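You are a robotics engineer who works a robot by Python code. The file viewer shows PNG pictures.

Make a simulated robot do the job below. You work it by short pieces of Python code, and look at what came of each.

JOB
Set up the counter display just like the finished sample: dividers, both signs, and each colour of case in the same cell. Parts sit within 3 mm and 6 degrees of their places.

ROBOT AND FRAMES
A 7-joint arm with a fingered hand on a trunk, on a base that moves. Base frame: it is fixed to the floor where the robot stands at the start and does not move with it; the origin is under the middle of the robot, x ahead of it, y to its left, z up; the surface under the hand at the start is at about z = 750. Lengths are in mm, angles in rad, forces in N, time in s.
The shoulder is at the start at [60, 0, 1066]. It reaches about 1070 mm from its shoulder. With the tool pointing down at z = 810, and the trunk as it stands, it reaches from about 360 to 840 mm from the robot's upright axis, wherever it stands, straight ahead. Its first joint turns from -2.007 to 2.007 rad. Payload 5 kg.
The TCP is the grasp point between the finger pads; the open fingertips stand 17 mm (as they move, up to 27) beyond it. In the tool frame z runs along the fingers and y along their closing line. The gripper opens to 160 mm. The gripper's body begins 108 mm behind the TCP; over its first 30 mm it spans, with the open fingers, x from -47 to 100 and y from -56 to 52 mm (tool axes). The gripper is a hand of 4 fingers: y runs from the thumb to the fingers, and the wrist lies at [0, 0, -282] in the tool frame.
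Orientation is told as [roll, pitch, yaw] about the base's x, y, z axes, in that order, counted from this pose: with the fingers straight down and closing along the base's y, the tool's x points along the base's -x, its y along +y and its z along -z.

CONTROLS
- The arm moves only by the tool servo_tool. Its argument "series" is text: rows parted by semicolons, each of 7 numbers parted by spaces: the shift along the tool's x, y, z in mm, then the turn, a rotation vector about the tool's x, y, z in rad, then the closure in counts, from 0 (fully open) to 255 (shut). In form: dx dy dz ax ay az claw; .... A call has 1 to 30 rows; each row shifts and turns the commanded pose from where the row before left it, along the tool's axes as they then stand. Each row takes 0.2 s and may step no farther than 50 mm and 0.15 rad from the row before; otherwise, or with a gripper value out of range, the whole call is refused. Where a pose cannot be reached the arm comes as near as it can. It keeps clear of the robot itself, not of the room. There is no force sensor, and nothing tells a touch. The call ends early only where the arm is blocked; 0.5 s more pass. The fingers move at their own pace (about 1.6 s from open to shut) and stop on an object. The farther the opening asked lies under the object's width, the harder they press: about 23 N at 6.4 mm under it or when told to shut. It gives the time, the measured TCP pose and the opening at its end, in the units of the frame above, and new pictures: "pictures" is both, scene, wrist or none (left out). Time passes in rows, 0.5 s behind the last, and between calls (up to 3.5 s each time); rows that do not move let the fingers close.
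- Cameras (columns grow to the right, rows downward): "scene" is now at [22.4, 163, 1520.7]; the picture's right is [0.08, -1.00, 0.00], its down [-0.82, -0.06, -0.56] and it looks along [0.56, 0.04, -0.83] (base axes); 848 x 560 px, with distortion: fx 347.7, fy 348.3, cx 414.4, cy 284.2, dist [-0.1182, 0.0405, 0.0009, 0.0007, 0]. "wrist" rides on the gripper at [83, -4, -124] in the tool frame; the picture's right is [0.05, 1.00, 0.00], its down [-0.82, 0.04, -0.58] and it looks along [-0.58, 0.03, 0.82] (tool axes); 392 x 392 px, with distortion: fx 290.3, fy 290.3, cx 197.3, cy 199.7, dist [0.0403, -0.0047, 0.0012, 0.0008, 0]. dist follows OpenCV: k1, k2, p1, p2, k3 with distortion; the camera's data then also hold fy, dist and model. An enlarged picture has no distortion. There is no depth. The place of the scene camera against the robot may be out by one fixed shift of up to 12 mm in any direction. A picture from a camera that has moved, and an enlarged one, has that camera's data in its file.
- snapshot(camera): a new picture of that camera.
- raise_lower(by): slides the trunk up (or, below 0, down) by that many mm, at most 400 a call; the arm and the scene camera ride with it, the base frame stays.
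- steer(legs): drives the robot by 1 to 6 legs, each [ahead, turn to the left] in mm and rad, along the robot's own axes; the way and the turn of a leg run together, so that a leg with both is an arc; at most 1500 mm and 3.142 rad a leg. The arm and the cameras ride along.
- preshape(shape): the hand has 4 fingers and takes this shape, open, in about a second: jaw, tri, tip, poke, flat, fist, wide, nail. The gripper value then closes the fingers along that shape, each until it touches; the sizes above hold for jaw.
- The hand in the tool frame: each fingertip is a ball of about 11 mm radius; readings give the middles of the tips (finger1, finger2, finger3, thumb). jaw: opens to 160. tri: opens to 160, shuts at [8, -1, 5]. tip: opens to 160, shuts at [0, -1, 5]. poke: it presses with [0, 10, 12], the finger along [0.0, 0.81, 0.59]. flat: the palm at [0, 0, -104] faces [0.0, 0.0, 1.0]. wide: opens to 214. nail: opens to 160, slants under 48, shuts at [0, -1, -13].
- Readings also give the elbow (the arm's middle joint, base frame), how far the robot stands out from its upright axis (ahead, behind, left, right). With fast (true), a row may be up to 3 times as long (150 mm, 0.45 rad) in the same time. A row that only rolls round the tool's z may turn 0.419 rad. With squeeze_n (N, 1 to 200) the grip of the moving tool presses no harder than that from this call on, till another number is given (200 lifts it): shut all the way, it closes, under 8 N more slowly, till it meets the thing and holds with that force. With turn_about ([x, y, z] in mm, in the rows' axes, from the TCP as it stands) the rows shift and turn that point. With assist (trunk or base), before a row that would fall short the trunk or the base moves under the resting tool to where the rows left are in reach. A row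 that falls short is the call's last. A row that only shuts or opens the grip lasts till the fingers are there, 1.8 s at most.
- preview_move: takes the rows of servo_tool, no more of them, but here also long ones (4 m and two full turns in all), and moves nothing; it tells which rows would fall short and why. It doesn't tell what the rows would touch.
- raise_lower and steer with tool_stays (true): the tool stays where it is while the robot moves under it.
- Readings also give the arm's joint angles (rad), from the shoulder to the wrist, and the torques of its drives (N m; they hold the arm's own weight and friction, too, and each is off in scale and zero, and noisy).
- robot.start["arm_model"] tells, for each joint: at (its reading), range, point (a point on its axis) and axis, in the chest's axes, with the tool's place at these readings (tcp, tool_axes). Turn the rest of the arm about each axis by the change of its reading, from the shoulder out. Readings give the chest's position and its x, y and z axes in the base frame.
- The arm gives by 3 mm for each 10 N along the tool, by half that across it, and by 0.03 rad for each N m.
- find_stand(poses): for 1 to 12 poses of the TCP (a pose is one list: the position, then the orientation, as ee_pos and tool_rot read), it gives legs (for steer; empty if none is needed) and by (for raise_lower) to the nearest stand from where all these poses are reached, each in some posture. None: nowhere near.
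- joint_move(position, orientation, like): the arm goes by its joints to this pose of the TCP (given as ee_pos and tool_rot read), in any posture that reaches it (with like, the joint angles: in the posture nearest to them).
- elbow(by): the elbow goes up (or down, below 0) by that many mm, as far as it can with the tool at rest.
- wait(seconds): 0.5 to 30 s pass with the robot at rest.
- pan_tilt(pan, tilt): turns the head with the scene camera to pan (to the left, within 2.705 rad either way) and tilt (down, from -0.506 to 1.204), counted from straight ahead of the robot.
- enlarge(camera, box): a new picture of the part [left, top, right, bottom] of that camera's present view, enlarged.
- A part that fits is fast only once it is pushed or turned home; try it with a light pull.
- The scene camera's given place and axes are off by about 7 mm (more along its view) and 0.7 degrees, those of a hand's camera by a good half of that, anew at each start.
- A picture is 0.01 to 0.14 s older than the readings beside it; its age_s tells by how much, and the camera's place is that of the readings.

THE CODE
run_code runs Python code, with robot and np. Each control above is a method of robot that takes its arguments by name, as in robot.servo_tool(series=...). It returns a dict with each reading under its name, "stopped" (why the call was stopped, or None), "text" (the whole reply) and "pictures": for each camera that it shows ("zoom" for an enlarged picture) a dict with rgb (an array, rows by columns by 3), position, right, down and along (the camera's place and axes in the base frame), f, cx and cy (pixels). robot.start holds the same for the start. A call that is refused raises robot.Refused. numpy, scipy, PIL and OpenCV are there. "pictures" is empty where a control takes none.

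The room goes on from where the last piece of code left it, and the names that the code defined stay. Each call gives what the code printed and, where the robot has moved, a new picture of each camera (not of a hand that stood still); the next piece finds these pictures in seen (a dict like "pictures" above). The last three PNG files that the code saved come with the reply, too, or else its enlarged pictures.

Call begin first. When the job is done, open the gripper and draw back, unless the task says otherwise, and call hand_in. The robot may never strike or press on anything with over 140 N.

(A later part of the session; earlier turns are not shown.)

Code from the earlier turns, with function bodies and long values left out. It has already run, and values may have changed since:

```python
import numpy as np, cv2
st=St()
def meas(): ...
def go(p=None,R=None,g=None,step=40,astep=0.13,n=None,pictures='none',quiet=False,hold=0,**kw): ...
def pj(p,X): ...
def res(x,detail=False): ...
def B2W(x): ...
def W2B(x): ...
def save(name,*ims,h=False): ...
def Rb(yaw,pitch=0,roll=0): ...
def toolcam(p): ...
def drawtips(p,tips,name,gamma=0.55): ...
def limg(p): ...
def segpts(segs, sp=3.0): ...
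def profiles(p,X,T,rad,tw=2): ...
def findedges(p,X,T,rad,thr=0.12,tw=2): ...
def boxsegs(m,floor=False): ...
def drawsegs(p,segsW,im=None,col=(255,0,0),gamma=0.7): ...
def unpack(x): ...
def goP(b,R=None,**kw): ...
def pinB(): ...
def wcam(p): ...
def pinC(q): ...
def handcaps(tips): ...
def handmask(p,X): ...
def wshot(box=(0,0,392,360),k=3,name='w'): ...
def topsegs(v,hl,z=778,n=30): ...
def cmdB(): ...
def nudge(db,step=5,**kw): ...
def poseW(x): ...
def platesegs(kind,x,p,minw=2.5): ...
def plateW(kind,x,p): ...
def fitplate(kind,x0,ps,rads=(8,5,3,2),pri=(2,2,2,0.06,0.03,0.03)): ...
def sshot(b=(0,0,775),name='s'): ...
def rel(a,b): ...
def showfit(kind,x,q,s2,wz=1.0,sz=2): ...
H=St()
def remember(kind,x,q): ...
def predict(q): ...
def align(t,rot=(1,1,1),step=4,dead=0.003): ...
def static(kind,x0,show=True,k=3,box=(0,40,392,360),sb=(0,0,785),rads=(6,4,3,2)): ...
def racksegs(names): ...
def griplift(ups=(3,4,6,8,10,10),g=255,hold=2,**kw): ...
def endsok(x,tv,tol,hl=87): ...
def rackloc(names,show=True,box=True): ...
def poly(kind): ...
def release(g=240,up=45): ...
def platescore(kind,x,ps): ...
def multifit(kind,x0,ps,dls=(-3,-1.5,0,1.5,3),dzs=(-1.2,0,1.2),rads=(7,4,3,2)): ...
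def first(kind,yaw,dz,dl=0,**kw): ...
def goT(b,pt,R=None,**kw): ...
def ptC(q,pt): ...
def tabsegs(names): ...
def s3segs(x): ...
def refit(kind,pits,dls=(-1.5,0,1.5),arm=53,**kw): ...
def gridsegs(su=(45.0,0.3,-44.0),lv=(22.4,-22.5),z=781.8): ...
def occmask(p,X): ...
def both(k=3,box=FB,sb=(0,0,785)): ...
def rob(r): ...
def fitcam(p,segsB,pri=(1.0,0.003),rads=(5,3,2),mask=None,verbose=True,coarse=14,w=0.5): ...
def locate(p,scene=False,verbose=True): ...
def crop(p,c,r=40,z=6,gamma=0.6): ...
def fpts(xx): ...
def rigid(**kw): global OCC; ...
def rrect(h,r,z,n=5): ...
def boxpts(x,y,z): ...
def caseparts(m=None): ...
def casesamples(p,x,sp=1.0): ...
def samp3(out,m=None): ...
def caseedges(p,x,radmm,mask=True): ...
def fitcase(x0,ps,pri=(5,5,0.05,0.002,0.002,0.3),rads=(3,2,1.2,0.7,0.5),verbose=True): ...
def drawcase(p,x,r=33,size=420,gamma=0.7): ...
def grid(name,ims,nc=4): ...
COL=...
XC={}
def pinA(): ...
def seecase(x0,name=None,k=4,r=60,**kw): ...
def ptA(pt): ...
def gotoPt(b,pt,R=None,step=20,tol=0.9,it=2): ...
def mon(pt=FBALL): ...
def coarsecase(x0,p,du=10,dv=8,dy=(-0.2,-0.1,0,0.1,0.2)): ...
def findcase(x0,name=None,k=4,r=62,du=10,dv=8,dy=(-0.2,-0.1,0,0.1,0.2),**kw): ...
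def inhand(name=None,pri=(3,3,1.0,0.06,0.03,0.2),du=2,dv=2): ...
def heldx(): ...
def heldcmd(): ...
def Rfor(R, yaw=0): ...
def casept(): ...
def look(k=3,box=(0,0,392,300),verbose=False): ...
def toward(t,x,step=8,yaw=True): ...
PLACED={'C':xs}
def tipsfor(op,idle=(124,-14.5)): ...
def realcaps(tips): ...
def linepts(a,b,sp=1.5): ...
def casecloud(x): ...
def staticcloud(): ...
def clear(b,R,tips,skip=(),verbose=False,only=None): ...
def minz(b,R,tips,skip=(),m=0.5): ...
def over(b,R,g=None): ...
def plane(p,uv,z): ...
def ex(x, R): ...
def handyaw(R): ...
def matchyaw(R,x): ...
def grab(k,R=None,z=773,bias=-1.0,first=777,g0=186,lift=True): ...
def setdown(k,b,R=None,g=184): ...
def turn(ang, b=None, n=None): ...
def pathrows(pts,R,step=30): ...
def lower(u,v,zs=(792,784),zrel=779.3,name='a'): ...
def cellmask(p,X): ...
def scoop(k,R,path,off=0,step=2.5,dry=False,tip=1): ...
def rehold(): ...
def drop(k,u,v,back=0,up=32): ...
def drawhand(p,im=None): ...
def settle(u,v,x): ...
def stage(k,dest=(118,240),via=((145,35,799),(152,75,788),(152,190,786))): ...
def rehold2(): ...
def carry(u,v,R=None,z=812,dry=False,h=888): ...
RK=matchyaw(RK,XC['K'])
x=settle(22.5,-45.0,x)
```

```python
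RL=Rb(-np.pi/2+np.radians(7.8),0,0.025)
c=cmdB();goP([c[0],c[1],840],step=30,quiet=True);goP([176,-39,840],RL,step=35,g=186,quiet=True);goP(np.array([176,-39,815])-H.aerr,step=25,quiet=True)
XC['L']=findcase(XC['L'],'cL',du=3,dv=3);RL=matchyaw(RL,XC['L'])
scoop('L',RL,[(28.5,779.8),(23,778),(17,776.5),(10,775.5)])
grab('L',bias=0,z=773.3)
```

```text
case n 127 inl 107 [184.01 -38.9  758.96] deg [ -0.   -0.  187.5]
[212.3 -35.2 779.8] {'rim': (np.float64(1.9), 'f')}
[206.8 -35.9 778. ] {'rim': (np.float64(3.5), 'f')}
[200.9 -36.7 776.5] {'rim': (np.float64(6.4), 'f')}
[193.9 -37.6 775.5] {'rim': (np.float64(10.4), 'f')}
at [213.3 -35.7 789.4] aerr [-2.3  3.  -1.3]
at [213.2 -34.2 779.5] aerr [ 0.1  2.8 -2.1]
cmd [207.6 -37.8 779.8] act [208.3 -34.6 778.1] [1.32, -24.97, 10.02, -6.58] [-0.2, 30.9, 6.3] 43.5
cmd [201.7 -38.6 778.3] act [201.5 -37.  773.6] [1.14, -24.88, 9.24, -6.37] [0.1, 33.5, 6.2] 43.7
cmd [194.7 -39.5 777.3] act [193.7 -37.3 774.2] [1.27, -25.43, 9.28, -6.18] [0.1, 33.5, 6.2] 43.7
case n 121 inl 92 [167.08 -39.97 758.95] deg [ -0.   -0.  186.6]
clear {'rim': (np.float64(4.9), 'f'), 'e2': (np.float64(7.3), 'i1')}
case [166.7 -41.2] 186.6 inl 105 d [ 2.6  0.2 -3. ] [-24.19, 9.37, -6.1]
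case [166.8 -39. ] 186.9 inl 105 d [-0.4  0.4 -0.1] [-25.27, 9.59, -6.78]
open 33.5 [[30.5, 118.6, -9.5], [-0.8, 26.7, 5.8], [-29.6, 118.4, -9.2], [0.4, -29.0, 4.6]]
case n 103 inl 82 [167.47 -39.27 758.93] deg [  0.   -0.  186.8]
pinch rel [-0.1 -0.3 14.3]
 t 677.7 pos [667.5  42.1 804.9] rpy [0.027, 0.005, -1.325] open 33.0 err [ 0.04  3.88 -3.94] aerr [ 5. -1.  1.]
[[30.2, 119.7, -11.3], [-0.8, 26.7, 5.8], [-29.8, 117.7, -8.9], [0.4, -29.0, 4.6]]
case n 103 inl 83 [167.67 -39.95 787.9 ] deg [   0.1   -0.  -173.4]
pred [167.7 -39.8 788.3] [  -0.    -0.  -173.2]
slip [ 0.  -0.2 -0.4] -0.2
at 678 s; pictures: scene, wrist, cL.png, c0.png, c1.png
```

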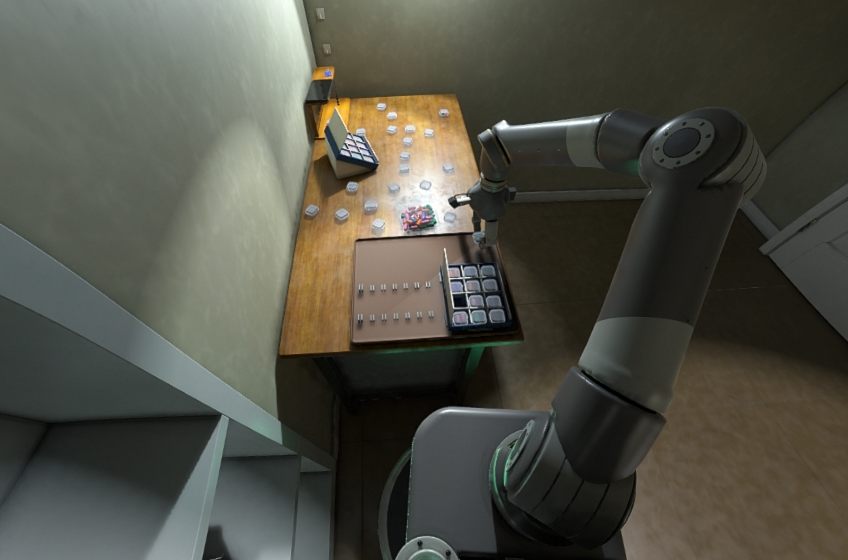

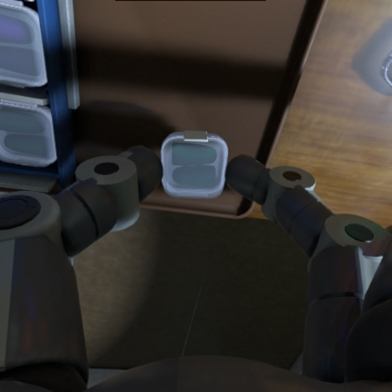

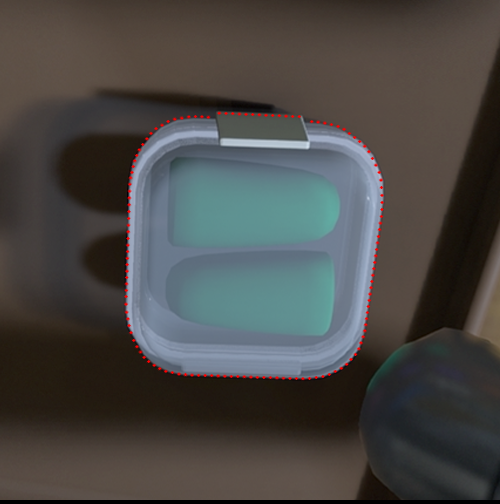

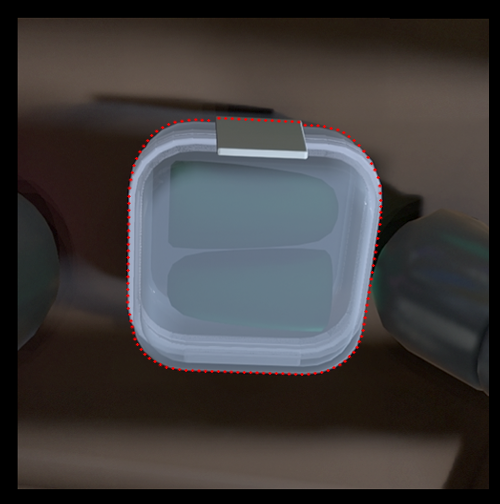

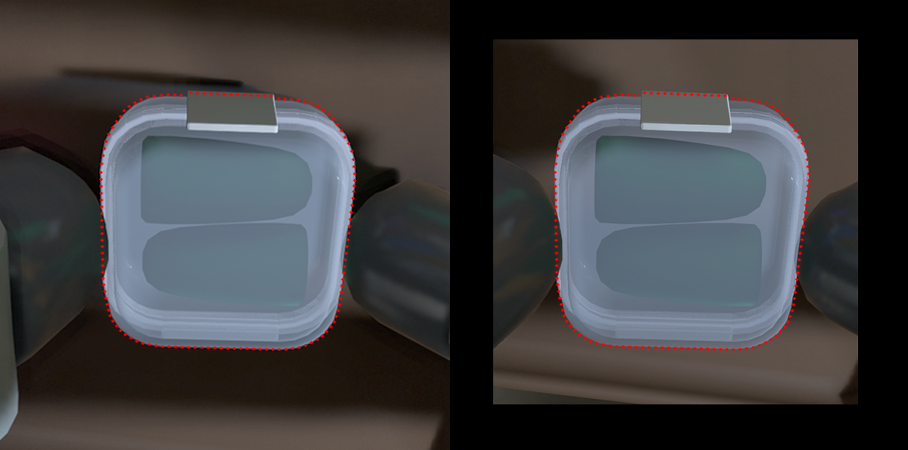

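```python
goP([185,-20,815],step=20,quiet=True);goP([185,140,815],Rfor(st.R,np.pi),step=25,quiet=True)
setdown('L',(113,180))
goP([130,190,880],step=30,quiet=True)
go(g=0,hold=2,quiet=True);print(st.r['opening'],st.r['fingertips'])
turn(np.pi/2,[130,220,900])
s=sshot((130,220,930),'s1')
r=robot.preshape(shape='wide');st.r=r;print(r['opening'],r['fingertips'])
s=sshot((130,220,930),'s2')
```

```text
down [114.1 178.8 759.5] [-24.0, 9.01, -5.84]
case n 132 inl 113 [113.92 179.96 759.  ] deg [  0.   -0.  179.6]
159.2 [[29.6, 124.8, -14.8], [-0.2, 90.3, 6.4], [-30.2, 122.2, -11.7], [0.2, -92.9, 4.3]]
every row is in reach
fingertips at the last pose, as now bent (base frame): [[550.0, 417.0, 920.0], [584.0, 386.0, 898.0], [610.0, 421.0, 917.0], [607.0, 205.0, 895.0]]
 t 692.9 pos [595.4 298.4 900.5] rpy [0.029, -0.003, 0.129] open 159.4 err [-0.16  4.95 -4.19] aerr [ 4. -2.  2.]
[0.18, 0.909, 1.089, 1.518, -1.23, 1.429, -1.077] [6.109, -1.92]
213.9 [[29.9, 119.0, -11.8], [0.4, 117.6, -10.8], [-29.5, 118.0, -8.9], [0.6, -119.1, -14.3]]
at 694 s; pictures: scene, wrist, s1.png, s2.png
```

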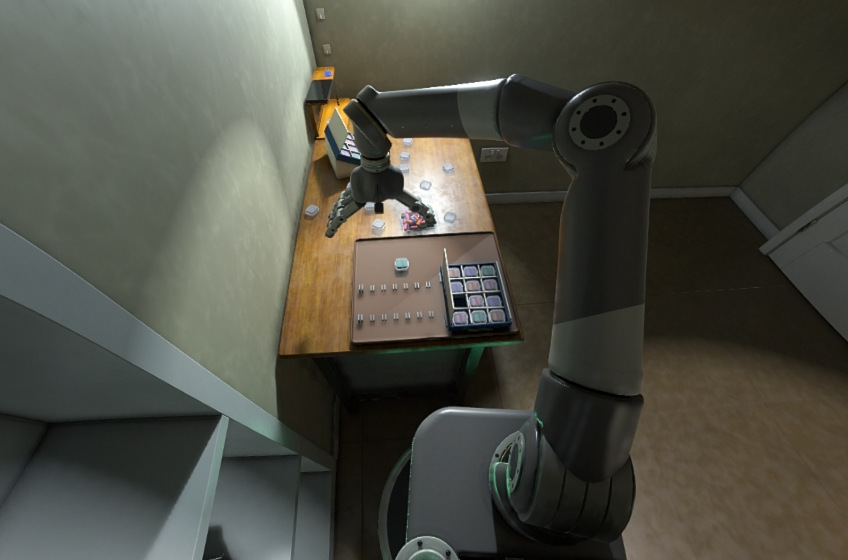

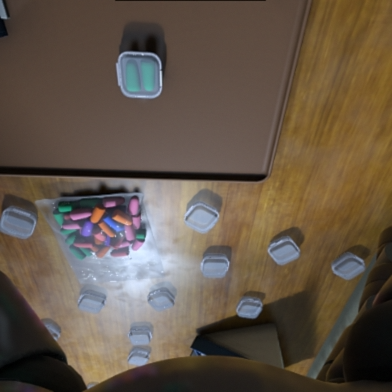

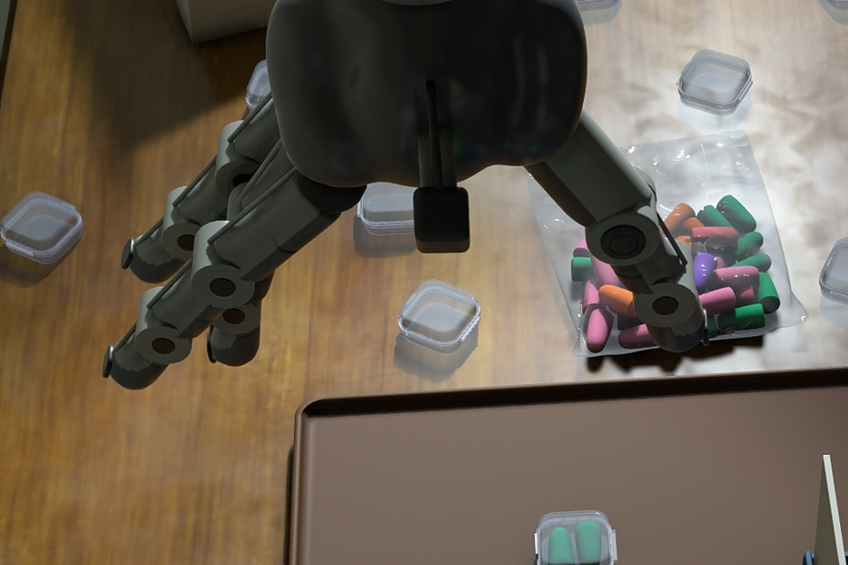

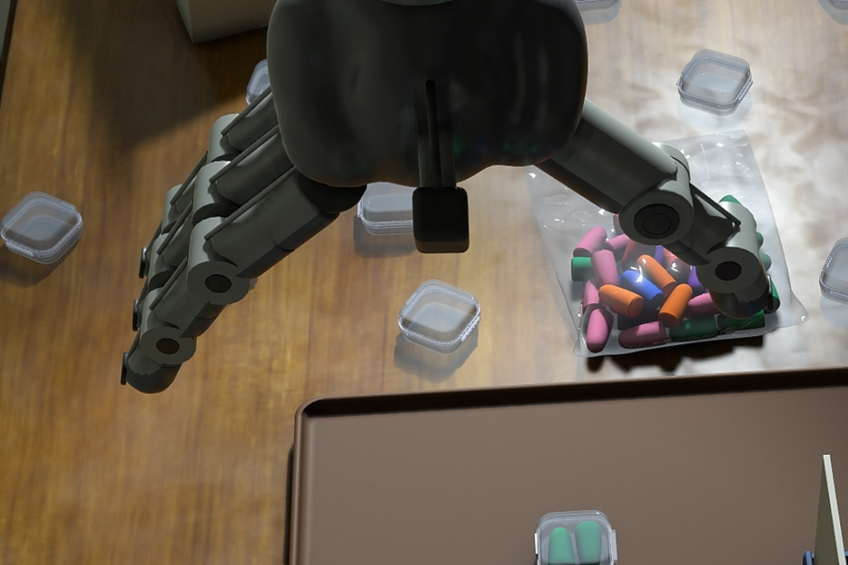

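```python
turn(-np.pi/2,[200,190,900])
RW=Rb(-np.pi/2,0,0.12);TW=np.array([0.4,-119,-14.0])
go(R=RW,quiet=True);print(st.r['fingertips'],st.r['shape'])
def scenecase(x0,name=None):
    s=sshot(np.array(x0[:3])+[0,0,10]);H.s1=s
    x=fitcase(coarsecase(x0,s,5,5,(-.1,-.05,0,.05,.1)),[s],rads=(1.5,1,.7),verbose=False);print('scene',x[:2].round(2),np.degrees(x[5]).round(1),H.inl)
    if name: save(name,drawcase(s,x,r=40,size=500))
    return x
xl0=scenecase(XC['L'])
gotoPt([114,180,800],TW,step=25)
xl1=scenecase(xl0,'c0')
def monT():
    p,R=meas();t=np.array(st.r['fingertips'][3]);print('cmd',W2B(st.p+st.R@TW).round(1),'act',W2B(p+R@t).round(1),'th',t,st.r['joint torques'][1:])
for dz in (-8,-3,-2,-2):
    nudge([0,0,dz],4);monT()
xl2=scenecase(xl1,'c1')
```

```text
every row is in reach
fingertips at the last pose, as now bent (base frame): [[782.0, 321.0, 917.0], [785.0, 291.0, 916.0], [789.0, 261.0, 915.0], [550.0, 262.0, 913.0]]
 t 696.9 pos [669.7 278.4 901.8] rpy [0.03, -0.001, -1.448] open 213.9 err [ 1.34  5.29 -2.89] aerr [-0. -5. -5.]
[0.054, 0.915, 0.864, 1.286, -1.126, 1.447, 0.295] [4.538, -3.316]
[[29.9, 119.0, -11.8], [-0.1, 118.6, -11.3], [-29.7, 118.4, -10.8], [0.0, -120.4, -16.8]] wide
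scene [113.96 178.67] 180.0 94
at [114.3 180.6 799.5] aerr [ 2.1  2.8 -4.8]
scene [113.91 178.49] 180.0 78
cmd [112.2 177.7 796.3] act [111.1 181.6 796.1] th [   0.  -120.4  -16.8] [-26.97, 9.34, -7.12, -0.08, -0.29, 0.23]
cmd [112.2 177.7 793.3] act [111.  182.  792.5] th [   0.  -120.4  -16.8] [-28.31, 9.58, -7.01, -0.07, -0.24, 0.27]
cmd [112.2 177.7 791.3] act [111.6 181.1 791.3] th [   0.  -120.4  -16.8] [-27.53, 9.62, -6.93, -0.07, -0.26, 0.19]
cmd [112.2 177.7 789.3] act [110.6 180.9 790.1] th [   0.  -120.4  -16.8] [-27.73, 9.35, -7.11, -0.16, -0.34, 0.3]
scene [113.83 178.43] 179.9 80
at 702 s; pictures: scene, wrist, c0.png, s.png, c1.png
```

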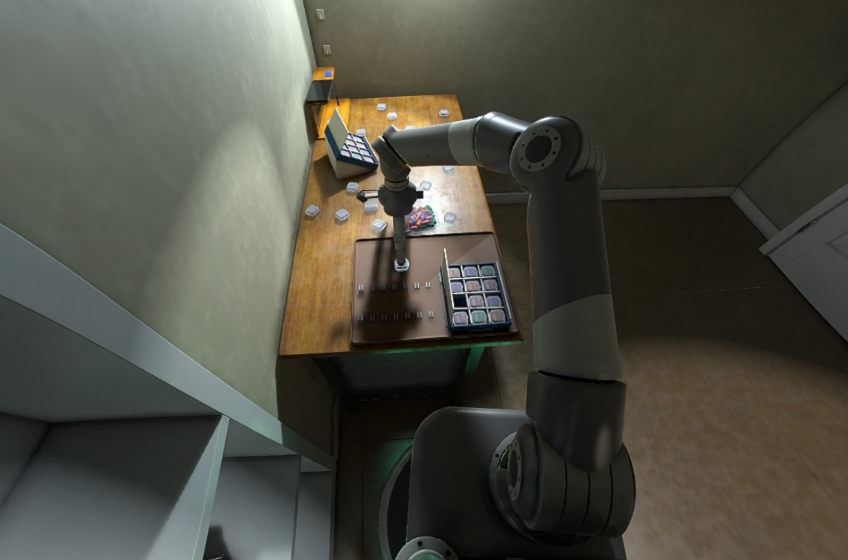

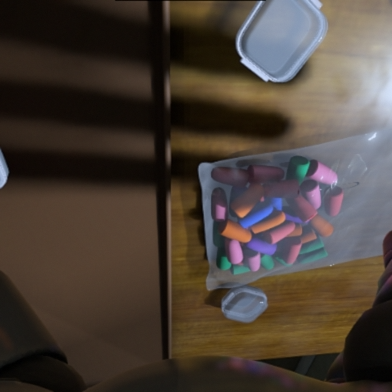

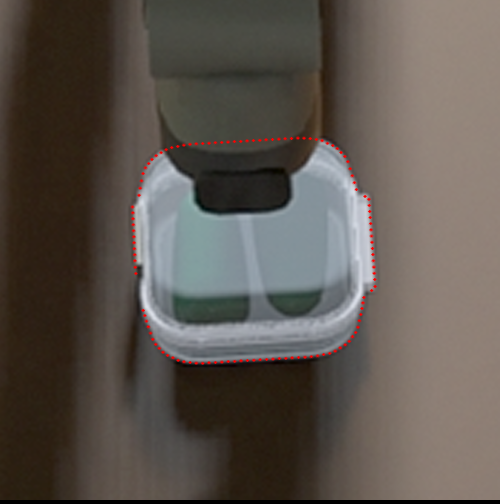

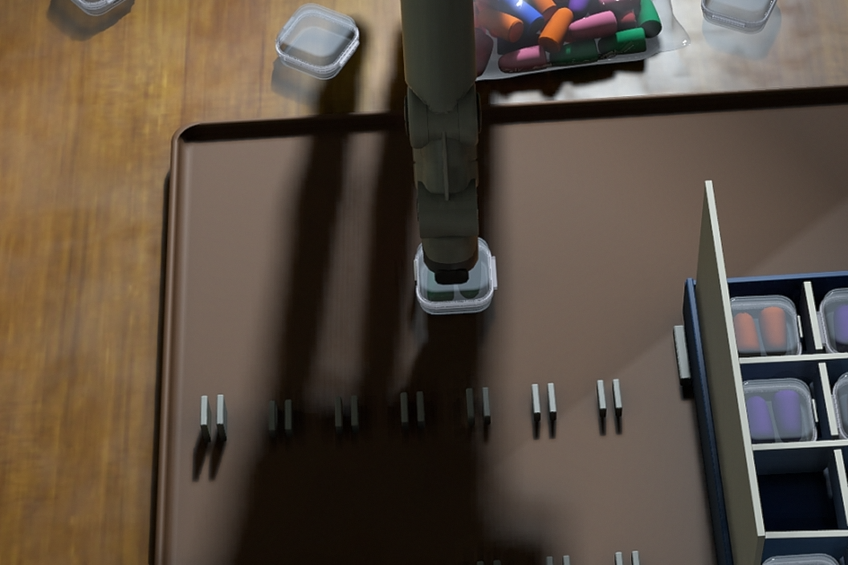

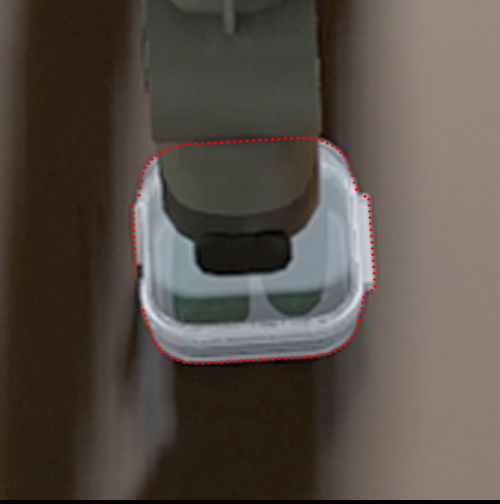

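```python
TW=np.array([0.2,-120.4,-16.8])
nudge([2.5,-1.5,0]);monT()
for dz in (-2,-1.5,-1.5,-1.5):
    nudge([0,0,dz],4);monT()
xl3=scenecase(xl2)
for i in range(3):
    nudge([0,2,0]);monT();xl3=scenecase(xl3,'c1')
```

```text
cmd [113.  176.  791.9] act [112.  180.3 788.4] th [   0.  -120.4  -16.8] [-27.72, 9.23, -6.87, -0.2, -0.25, 0.24]
cmd [113.  176.  789.9] act [113.4 179.9 786.9] th [   0.  -120.4  -16.8] [-28.27, 9.3, -7.02, -0.15, -0.32, 0.3]
cmd [113.  176.  788.4] act [113.7 180.1 785.9] th [   0.  -120.4  -16.8] [-27.58, 8.6, -7.3, -0.15, -0.32, 0.16]
cmd [113.  176.  786.9] act [113.2 179.  786.6] th [   0.  -120.4  -16.8] [-25.73, 8.09, -6.88, -0.19, -0.22, 0.07]
cmd [113.  176.  785.4] act [113.5 181.  785.7] th [   0.3 -119.7  -16.2] [-25.22, 7.5, -6.06, -0.24, -0.29, 0.13]
scene [113.79 178.33] 179.4 88
cmd [113.  178.  785.4] act [114.3 180.9 785.7] th [   0.3 -119.7  -16.2] [-25.7, 9.19, -5.87, 0.06, -0.43, 0.4]
scene [113.88 178.53] 179.6 90
cmd [113.  180.  785.4] act [112.5 183.1 785.4] th [   0.3 -119.7  -16.2] [-24.53, 9.53, -5.83, 0.5, -0.25, 0.56]
scene [113.73 178.97] 179.5 86
cmd [113.  182.  785.4] act [112.2 183.8 786.9] th [  -0.2 -120.3  -17.3] [-27.27, 9.14, -6.62, 0.03, -0.76, 0.53]
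scene [114.02 179.51] 180.8 72
at 707 s; pictures: scene, wrist, s.png, c1.png
```

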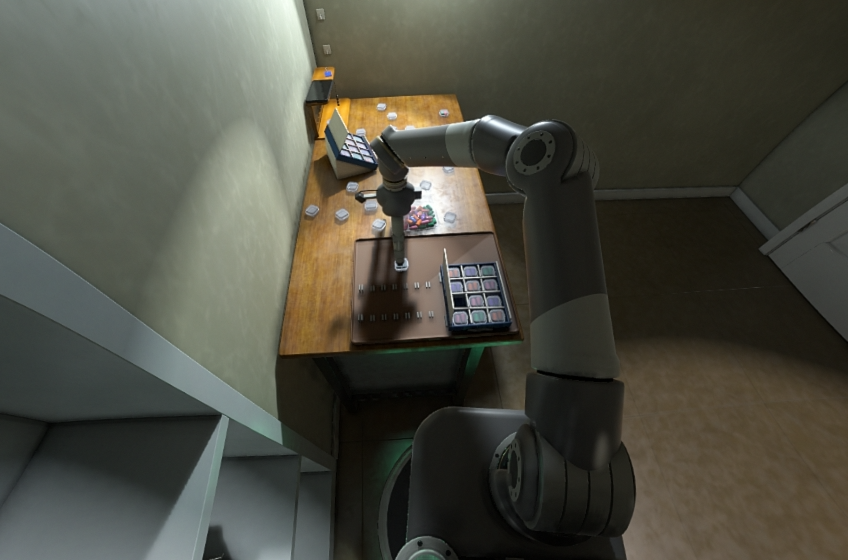

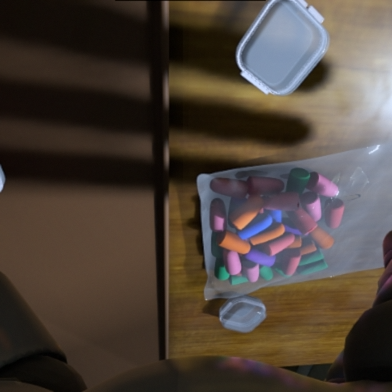

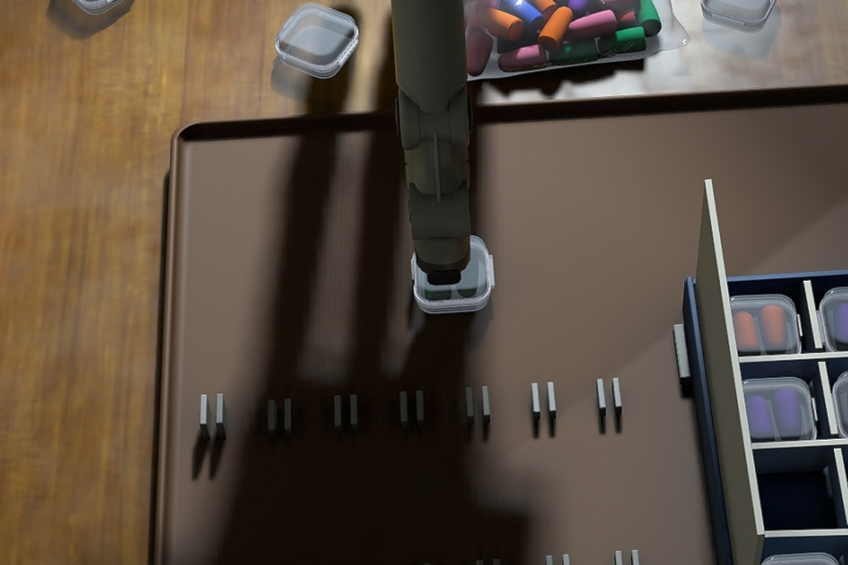

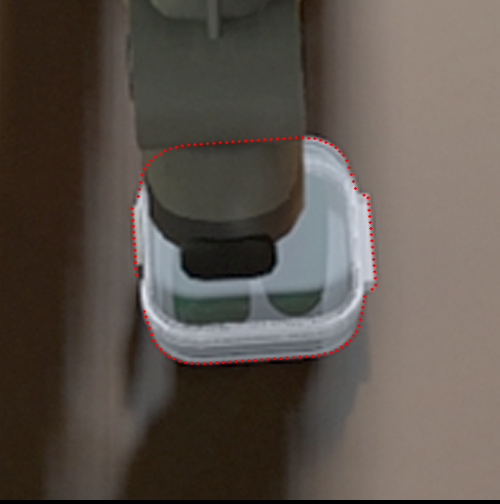

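```python
for d in (2,2,-3,-3,-3,-3):
    nudge([0,d,0]);monT();xl3=scenecase(xl3,'c1')
nudge([0,0,6],2);nudge([0,0,25],13);xl3=scenecase(xl3,'c2')
```

```text
cmd [113.  184.  785.4] act [112.8 185.9 785.1] th [  -0.2 -120.3  -17.3] [-25.43, 9.01, -6.2, 0.26, -0.54, 0.5]
scene [114.15 180.31] 181.1 74
cmd [113.  186.  785.4] act [114.4 187.2 786.7] th [  -0.9 -119.7  -16.7] [-24.59, 9.44, -5.94, 0.49, -0.5, 0.57]
scene [114.07 181.06] 181.1 83
cmd [113.  183.  785.4] act [113.2 186.5 786.2] th [   0.1 -119.2  -16.1] [-25.69, 8.22, -5.39, 0.03, -0.51, 0.37]
scene [113.8  180.91] 180.6 82
cmd [113.  180.  785.4] act [113.6 187.5 785.2] th [   0.1 -120.1  -15.2] [-24.93, 6.83, -5.24, -0.36, -0.16, -0.02]
scene [113.91 180.65] 180.5 71
cmd [113.  177.  785.4] act [114.  184.8 784.7] th [  -0.4 -119.4  -14.8] [-26.25, 6.02, -5.87, -1.14, -0.54, -0.02]
scene [113.87 180.54] 180.4 78
cmd [113.  174.  785.4] act [114.3 182.  784.3] th [   0.  -119.7  -16.4] [-26.61, 6.68, -6.32, -0.88, -0.6, 0.03]
scene [113.81 177.7 ] 180.9 80
scene [114.3  176.79] 180.0 84
at 712 s; pictures: scene, wrist, c1.png, s.png, c2.png
```

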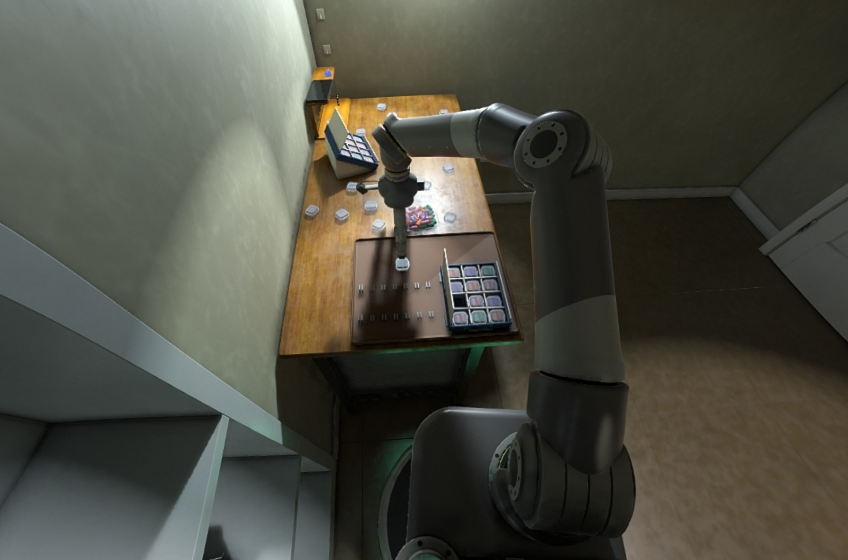

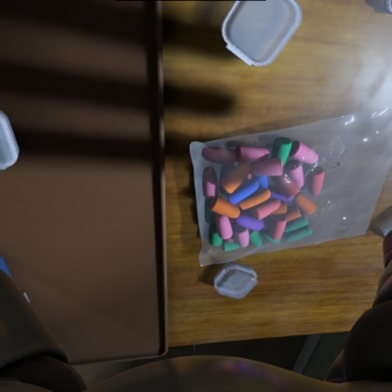

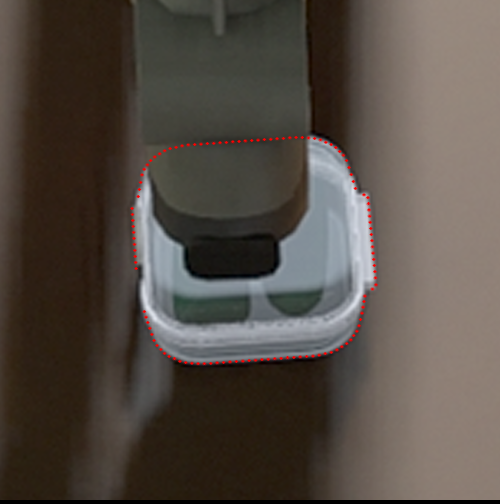

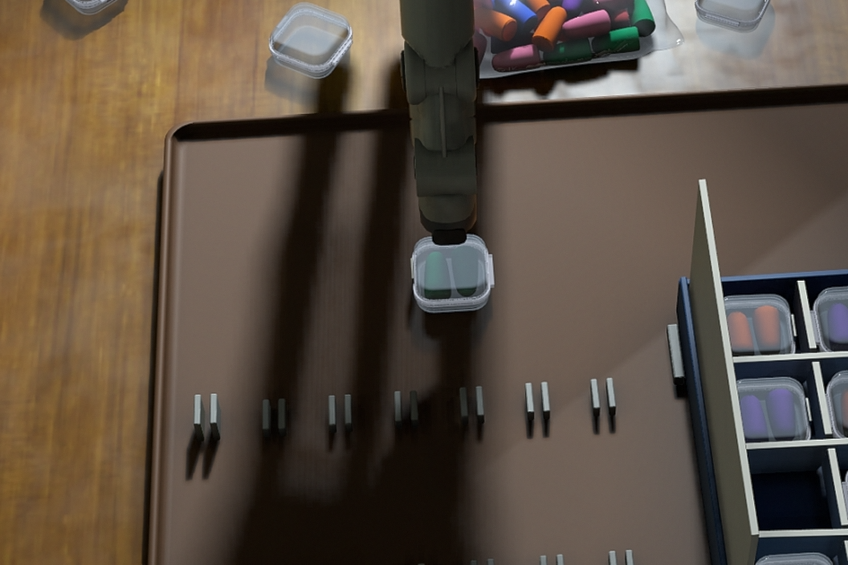

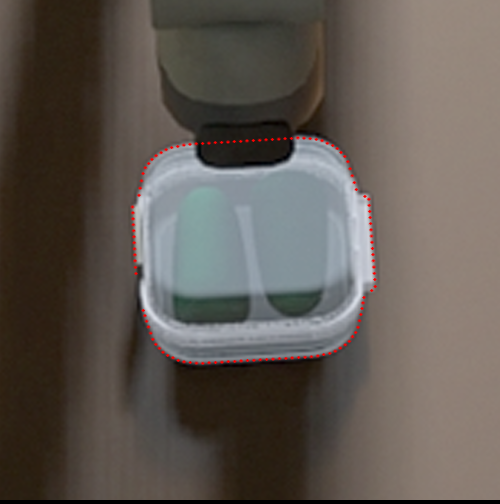

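```python
WALLS=[((-88.5,88.5),(v-1.3,v+1.3),(762,781.9)) for v in (-22.5,22.5)]+[((-88.5,88.5),(v-1.3,v+1.3),(762,780.9)) for v in (-67.5,67.5)]+[((u-1.4,u+1.4),(-66,66),(762,781.9)) for u in (-44.3,0.2,45)]+[((u-1.3,u+1.3),(-76,76),(762,782.3)) for u in (-89.7,89.7)]+[((-85.5,85.5),(69.2,72.2),(762,857)),((-86,86),(-72.4,-69.6),(762,792.5))]
def wallmask(p,Xw,m=0.35):
    X=np.array([W2B(a) for a in Xw]);c=W2B(p['position']);d=c-X;ok=np.ones(len(X),bool)
    for w in WALLS:
        lo=np.array([a[0] for a in w])-m;hi=np.array([a[1] for a in w])+m
        t1=(lo-X)/d;t2=(hi-X)/d;tn=np.minimum(t1,t2).max(1);tf=np.maximum(t1,t2).min(1)
        ok&=~((tf>np.maximum(tn,0))&(tn<1))
    return ok
_occ0=occmask
def cellfit(x0,ps,verbose=False):
    global occmask
    occmask=lambda p,X:_occ0(p,X)&wallmask(p,X)
    try:
        x=fitcase(x0,ps,rads=(1.5,1,.7,.5),verbose=verbose)
    finally: occmask=_occ0
    return x
NOM={'D':(-67.3,45),'L':(-22.45,45),'A':(22.45,45),'F':(67.3,45),'E':(-67.3,0),'C':(-22.45,0),'H':(22.45,0),'G':(67.3,0),'B':(-67.3,-45),'I':(-22.45,-45),'K':(22.45,-45),'J':(67.3,-45)}
def survey(ps,keys=None,update=False):
    out={}
    for k in (keys or NOM):
        if k not in PLACED: continue
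        x=cellfit(PLACED[k],ps);out[k]=x;d=x[:2]-NOM[k]
        print(k,COL[k],x[:2].round(1),'off',d.round(1),round(np.hypot(*d),1),'yaw',np.degrees(x[5]).round(1),'inl',H.inl)
        if update: PLACED[k]=x
    return out
c=cmdB();goP([c[0],c[1],930],step=35,quiet=True)
goP([10,-45,905],Rb(-np.pi/2,0,0.03),step=40,quiet=True)
p=wshot((0,0,392,260),4);p['_M']=np.zeros(p['rgb'].shape[:2],np.uint8);q=locate(p);qa=q
o=survey([q])
save('a',(255*(q['rgb']/255.)**0.6).astype(np.uint8))
```

```text
fitcam n 344 / 520 inl 186 med 0.91 d [-0.83 -0.97 -1.99] [-2.24 -3.22 -3.23]
D pink [-66.8  45.5] off [0.5 0.5] 0.7 yaw 0.3 inl 11
A purple [21.5 45.1] off [-0.9  0.1] 0.9 yaw -0.8 inl 31
F orange [66.6 45.2] off [-0.7  0.2] 0.7 yaw -1.7 inl 44
E green [-66.1  -0. ] off [ 1.2 -0. ] 1.2 yaw -0.5 inl 121
C pink [-22.6  -0.9] off [-0.1 -0.9] 0.9 yaw -0.3 inl 131
H orange [22.7  0.3] off [0.3 0.3] 0.4 yaw -0.6 inl 129
G purple [68.1 -0.7] off [ 0.8 -0.7] 1.1 yaw 0.3 inl 138
B orange [-67.  -45.6] off [ 0.3 -0.6] 0.7 yaw -0.8 inl 81
I purple [-23.  -44.2] off [-0.6  0.8] 1.0 yaw -1.1 inl 35
K pink [ 23.  -44.7] off [0.6 0.3] 0.6 yaw -0.0 inl 108
J green [ 67.5 -47.6] off [ 0.2 -2.6] 2.6 yaw -0.3 inl 111
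at 716 s; pictures: scene, wrist, a.png
```

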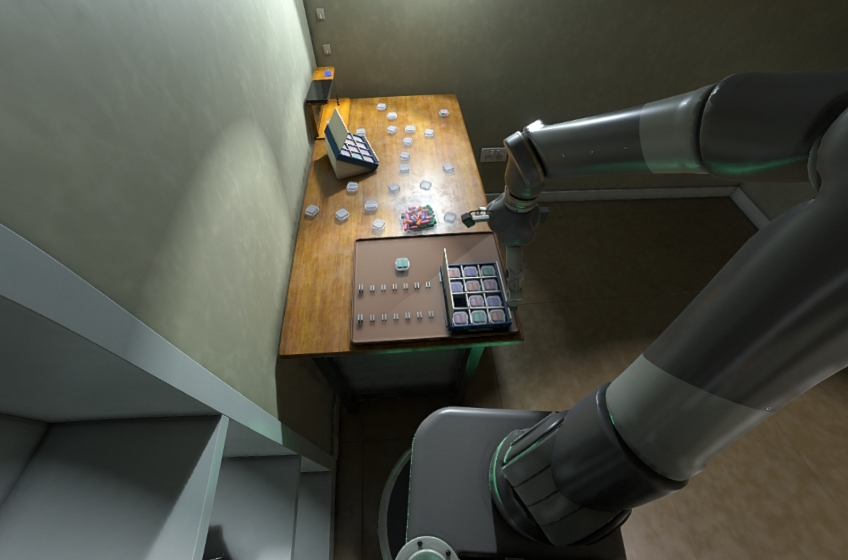

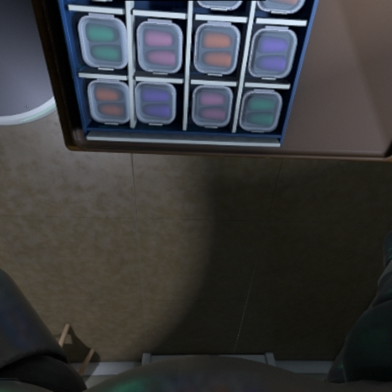

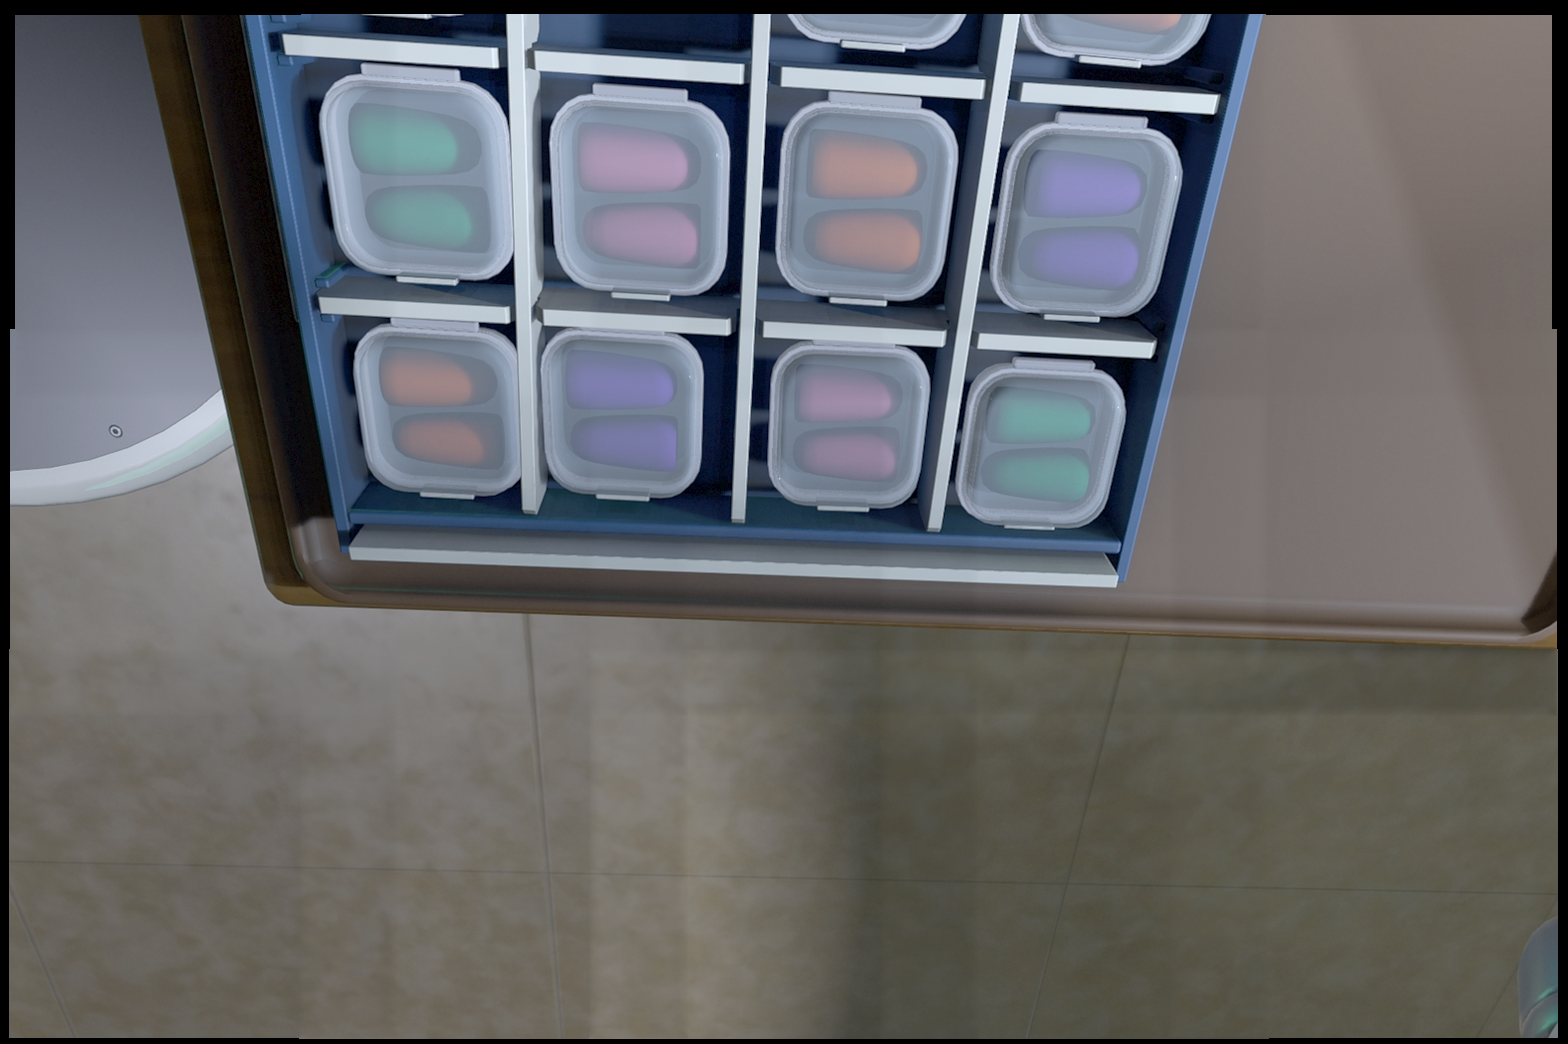

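```python
xi=cellfit(coarsecase([-23,-44.5,762.8,0,0,0],q,5,4,(-.1,-.05,0,.05,.1)),[q],True)
xb=cellfit(coarsecase([-67,-45,762.8,0,0,0],q,5,4,(-.1,-.05,0,.05,.1)),[q],True)
save('a',drawcase(q,xi,r=32,size=480),drawcase(q,o['J'],r=32,size=480),h=480);PLACED['I']=xi
```

```text
case n 78 inl 75 [-27.25 -44.3  762.8 ] deg [ 0.   0.  -0.7]
case n 95 inl 81 [-67.04 -45.65 762.8 ] deg [-0.   0.  -0.8]
at 716 s; pictures: a.png
```

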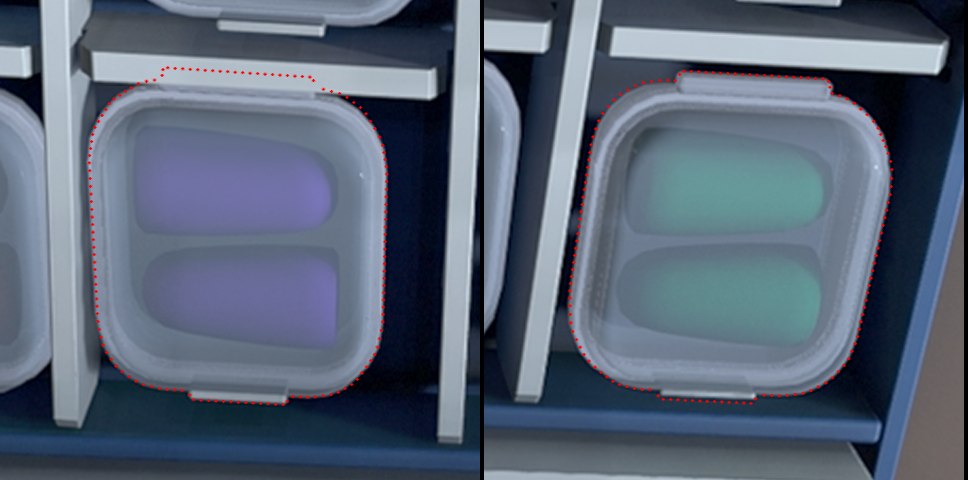

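```python
def thumbmask(p,Xw):
    pp,R=meas();th=np.array(st.r['fingertips'][3]);ch=[(th,14.5),(th+[0,11,-22],17.5),(th+[0,35,-49],21),(np.array([0,-45,-110.]),21),(np.array([0,0,-150.]),58)]
    uv=pj(p,Xw);ok=np.ones(len(Xw),bool)
    for (a,ra),(b,rb) in zip(ch,ch[1:]):
        for t in np.linspace(0,1,6):
            c=pp+R@(a+(b-a)*t);r=(ra+(rb-ra)*t)*p['f']/np.linalg.norm(c-p['position']);ok&=np.linalg.norm(uv-pj(p,c)[0],axis=1)>r
    return ok
def scenecell(k,name=None,x0=None):
    global occmask
    s=locate(sshot((NOM[k][0]/2,NOM[k][1]/2,785)),True,verbose=False);H.s=s
    occmask=lambda p,X:_occ0(p,X)&wallmask(p,X,0.6)&thumbmask(p,X)
    try:
        best=None;x0=PLACED[k] if x0 is None else x0
        for d in ((0,0),(1.5,0),(-1.5,0),(0,1.5),(0,-1.5),(3,0)):
            x=fitcase(x0+np.r_[d,0,0,0,0],[s],rads=(1.3,1,.7),pri=(3,3,0.05,.002,.002,.05),verbose=False)
            if best is None or H.inl>best[0]: best=(H.inl,x)
    finally: occmask=_occ0
    x=best[1];print('scene',k,x[:2].round(2),np.degrees(x[5]).round(1),best[0])
    if name: save(name,drawcase(s,x,r=36,size=500))
    return x
H.aerr=np.array([1,2.5,-2.5])
goT([67.5,-48,850],TW,RW,step=35,quiet=True)
gotoPt([67.5,-48,800],TW,step=20)
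xj=scenecell('J','c0')
nudge([0,0,-6],3);monT()
xj=scenecell('J','c1',xj)
```

```text
at [ 67.2 -48.8 799.5] aerr [-2.3  4.6 -3.3]
scene J [ 67.89 -47.79] -0.1 40
cmd [ 69.5 -53.4 796.8] act [ 69.4 -48.4 793.7] th [  -0.1 -120.2  -15.9] [-24.6, 9.77, -6.56, -0.04, -0.25, 0.24]
scene J [ 67.88 -47.8 ] -0.0 39
at 720 s; pictures: scene, wrist, c0.png, s.png, c1.png
```

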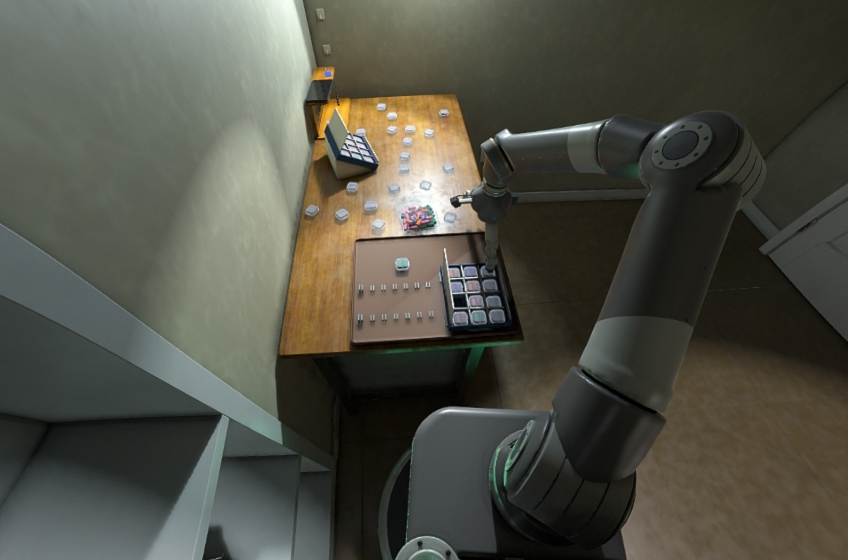

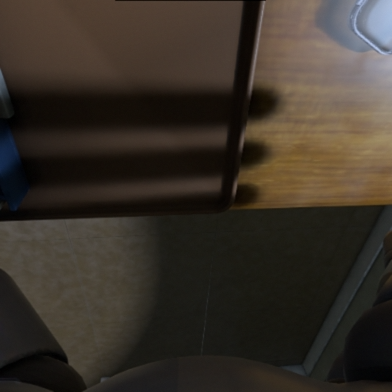

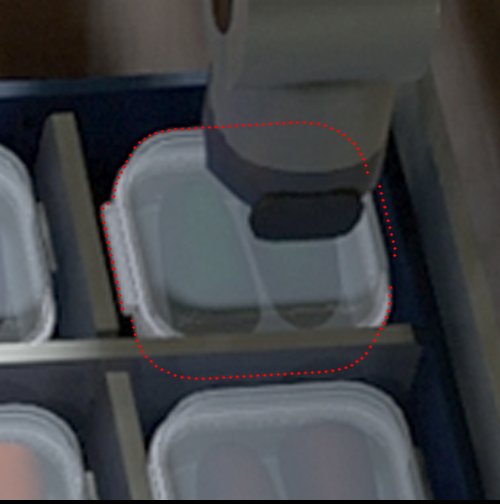

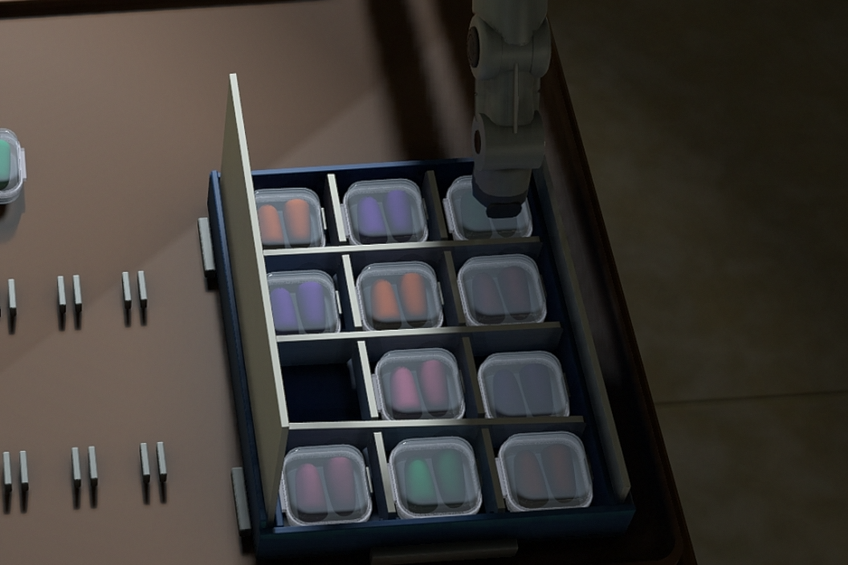

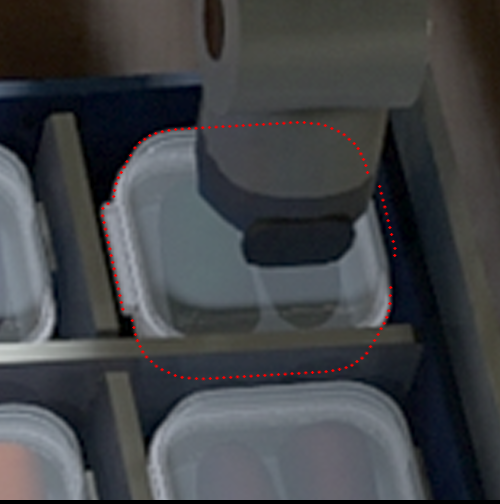

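```python
nudge([-1,0,-3],3);monT()
for dz in (-1.5,-1.5,-1.0): nudge([0,0,dz]);monT()
xj=scenecell('J',None,xj)
for i in range(5):
    nudge([0,1.6,0]);monT();xj=scenecell('J','c1',xj)
    if xj[1]>-45.9: break
```

```text
cmd [ 68.5 -53.4 793.8] act [ 67.2 -48.8 790. ] th [  -0.1 -120.2  -15.9] [-24.53, 9.13, -6.52, -0.13, -0.08, 0.16]
cmd [ 68.5 -53.4 792.3] act [ 67.7 -50.8 788.9] th [  -0.1 -120.2  -15.9] [-23.53, 8.66, -6.67, -0.1, -0.22, 0.18]
cmd [ 68.5 -53.4 790.8] act [ 67.7 -51.1 789.1] th [  -0.1 -120.2  -15.9] [-23.34, 8.89, -6.22, -0.04, -0.27, 0.17]
cmd [ 68.5 -53.4 789.8] act [ 69.4 -49.8 788.9] th [  -0.1 -120.2  -15.9] [-23.48, 7.92, -6.39, -0.37, -0.59, 0.09]
scene J [ 67.08 -47.9 ] 0.2 38
cmd [ 68.5 -51.8 789.8] act [ 67.4 -48.3 789.2] th [   0.3 -119.9  -16.7] [-23.19, 8.74, -6.84, -0.1, -0.45, 0.2]
scene J [ 67.06 -47.83] 0.1 37
cmd [ 68.5 -50.2 789.8] act [ 68.4 -46.5 789. ] th [  -0.3 -119.9  -16.3] [-23.18, 8.47, -6.29, -0.1, -0.48, 0.27]
scene J [ 68.45 -45.67] 0.6 20
at 723 s; pictures: scene, wrist, s.png, c1.png
```

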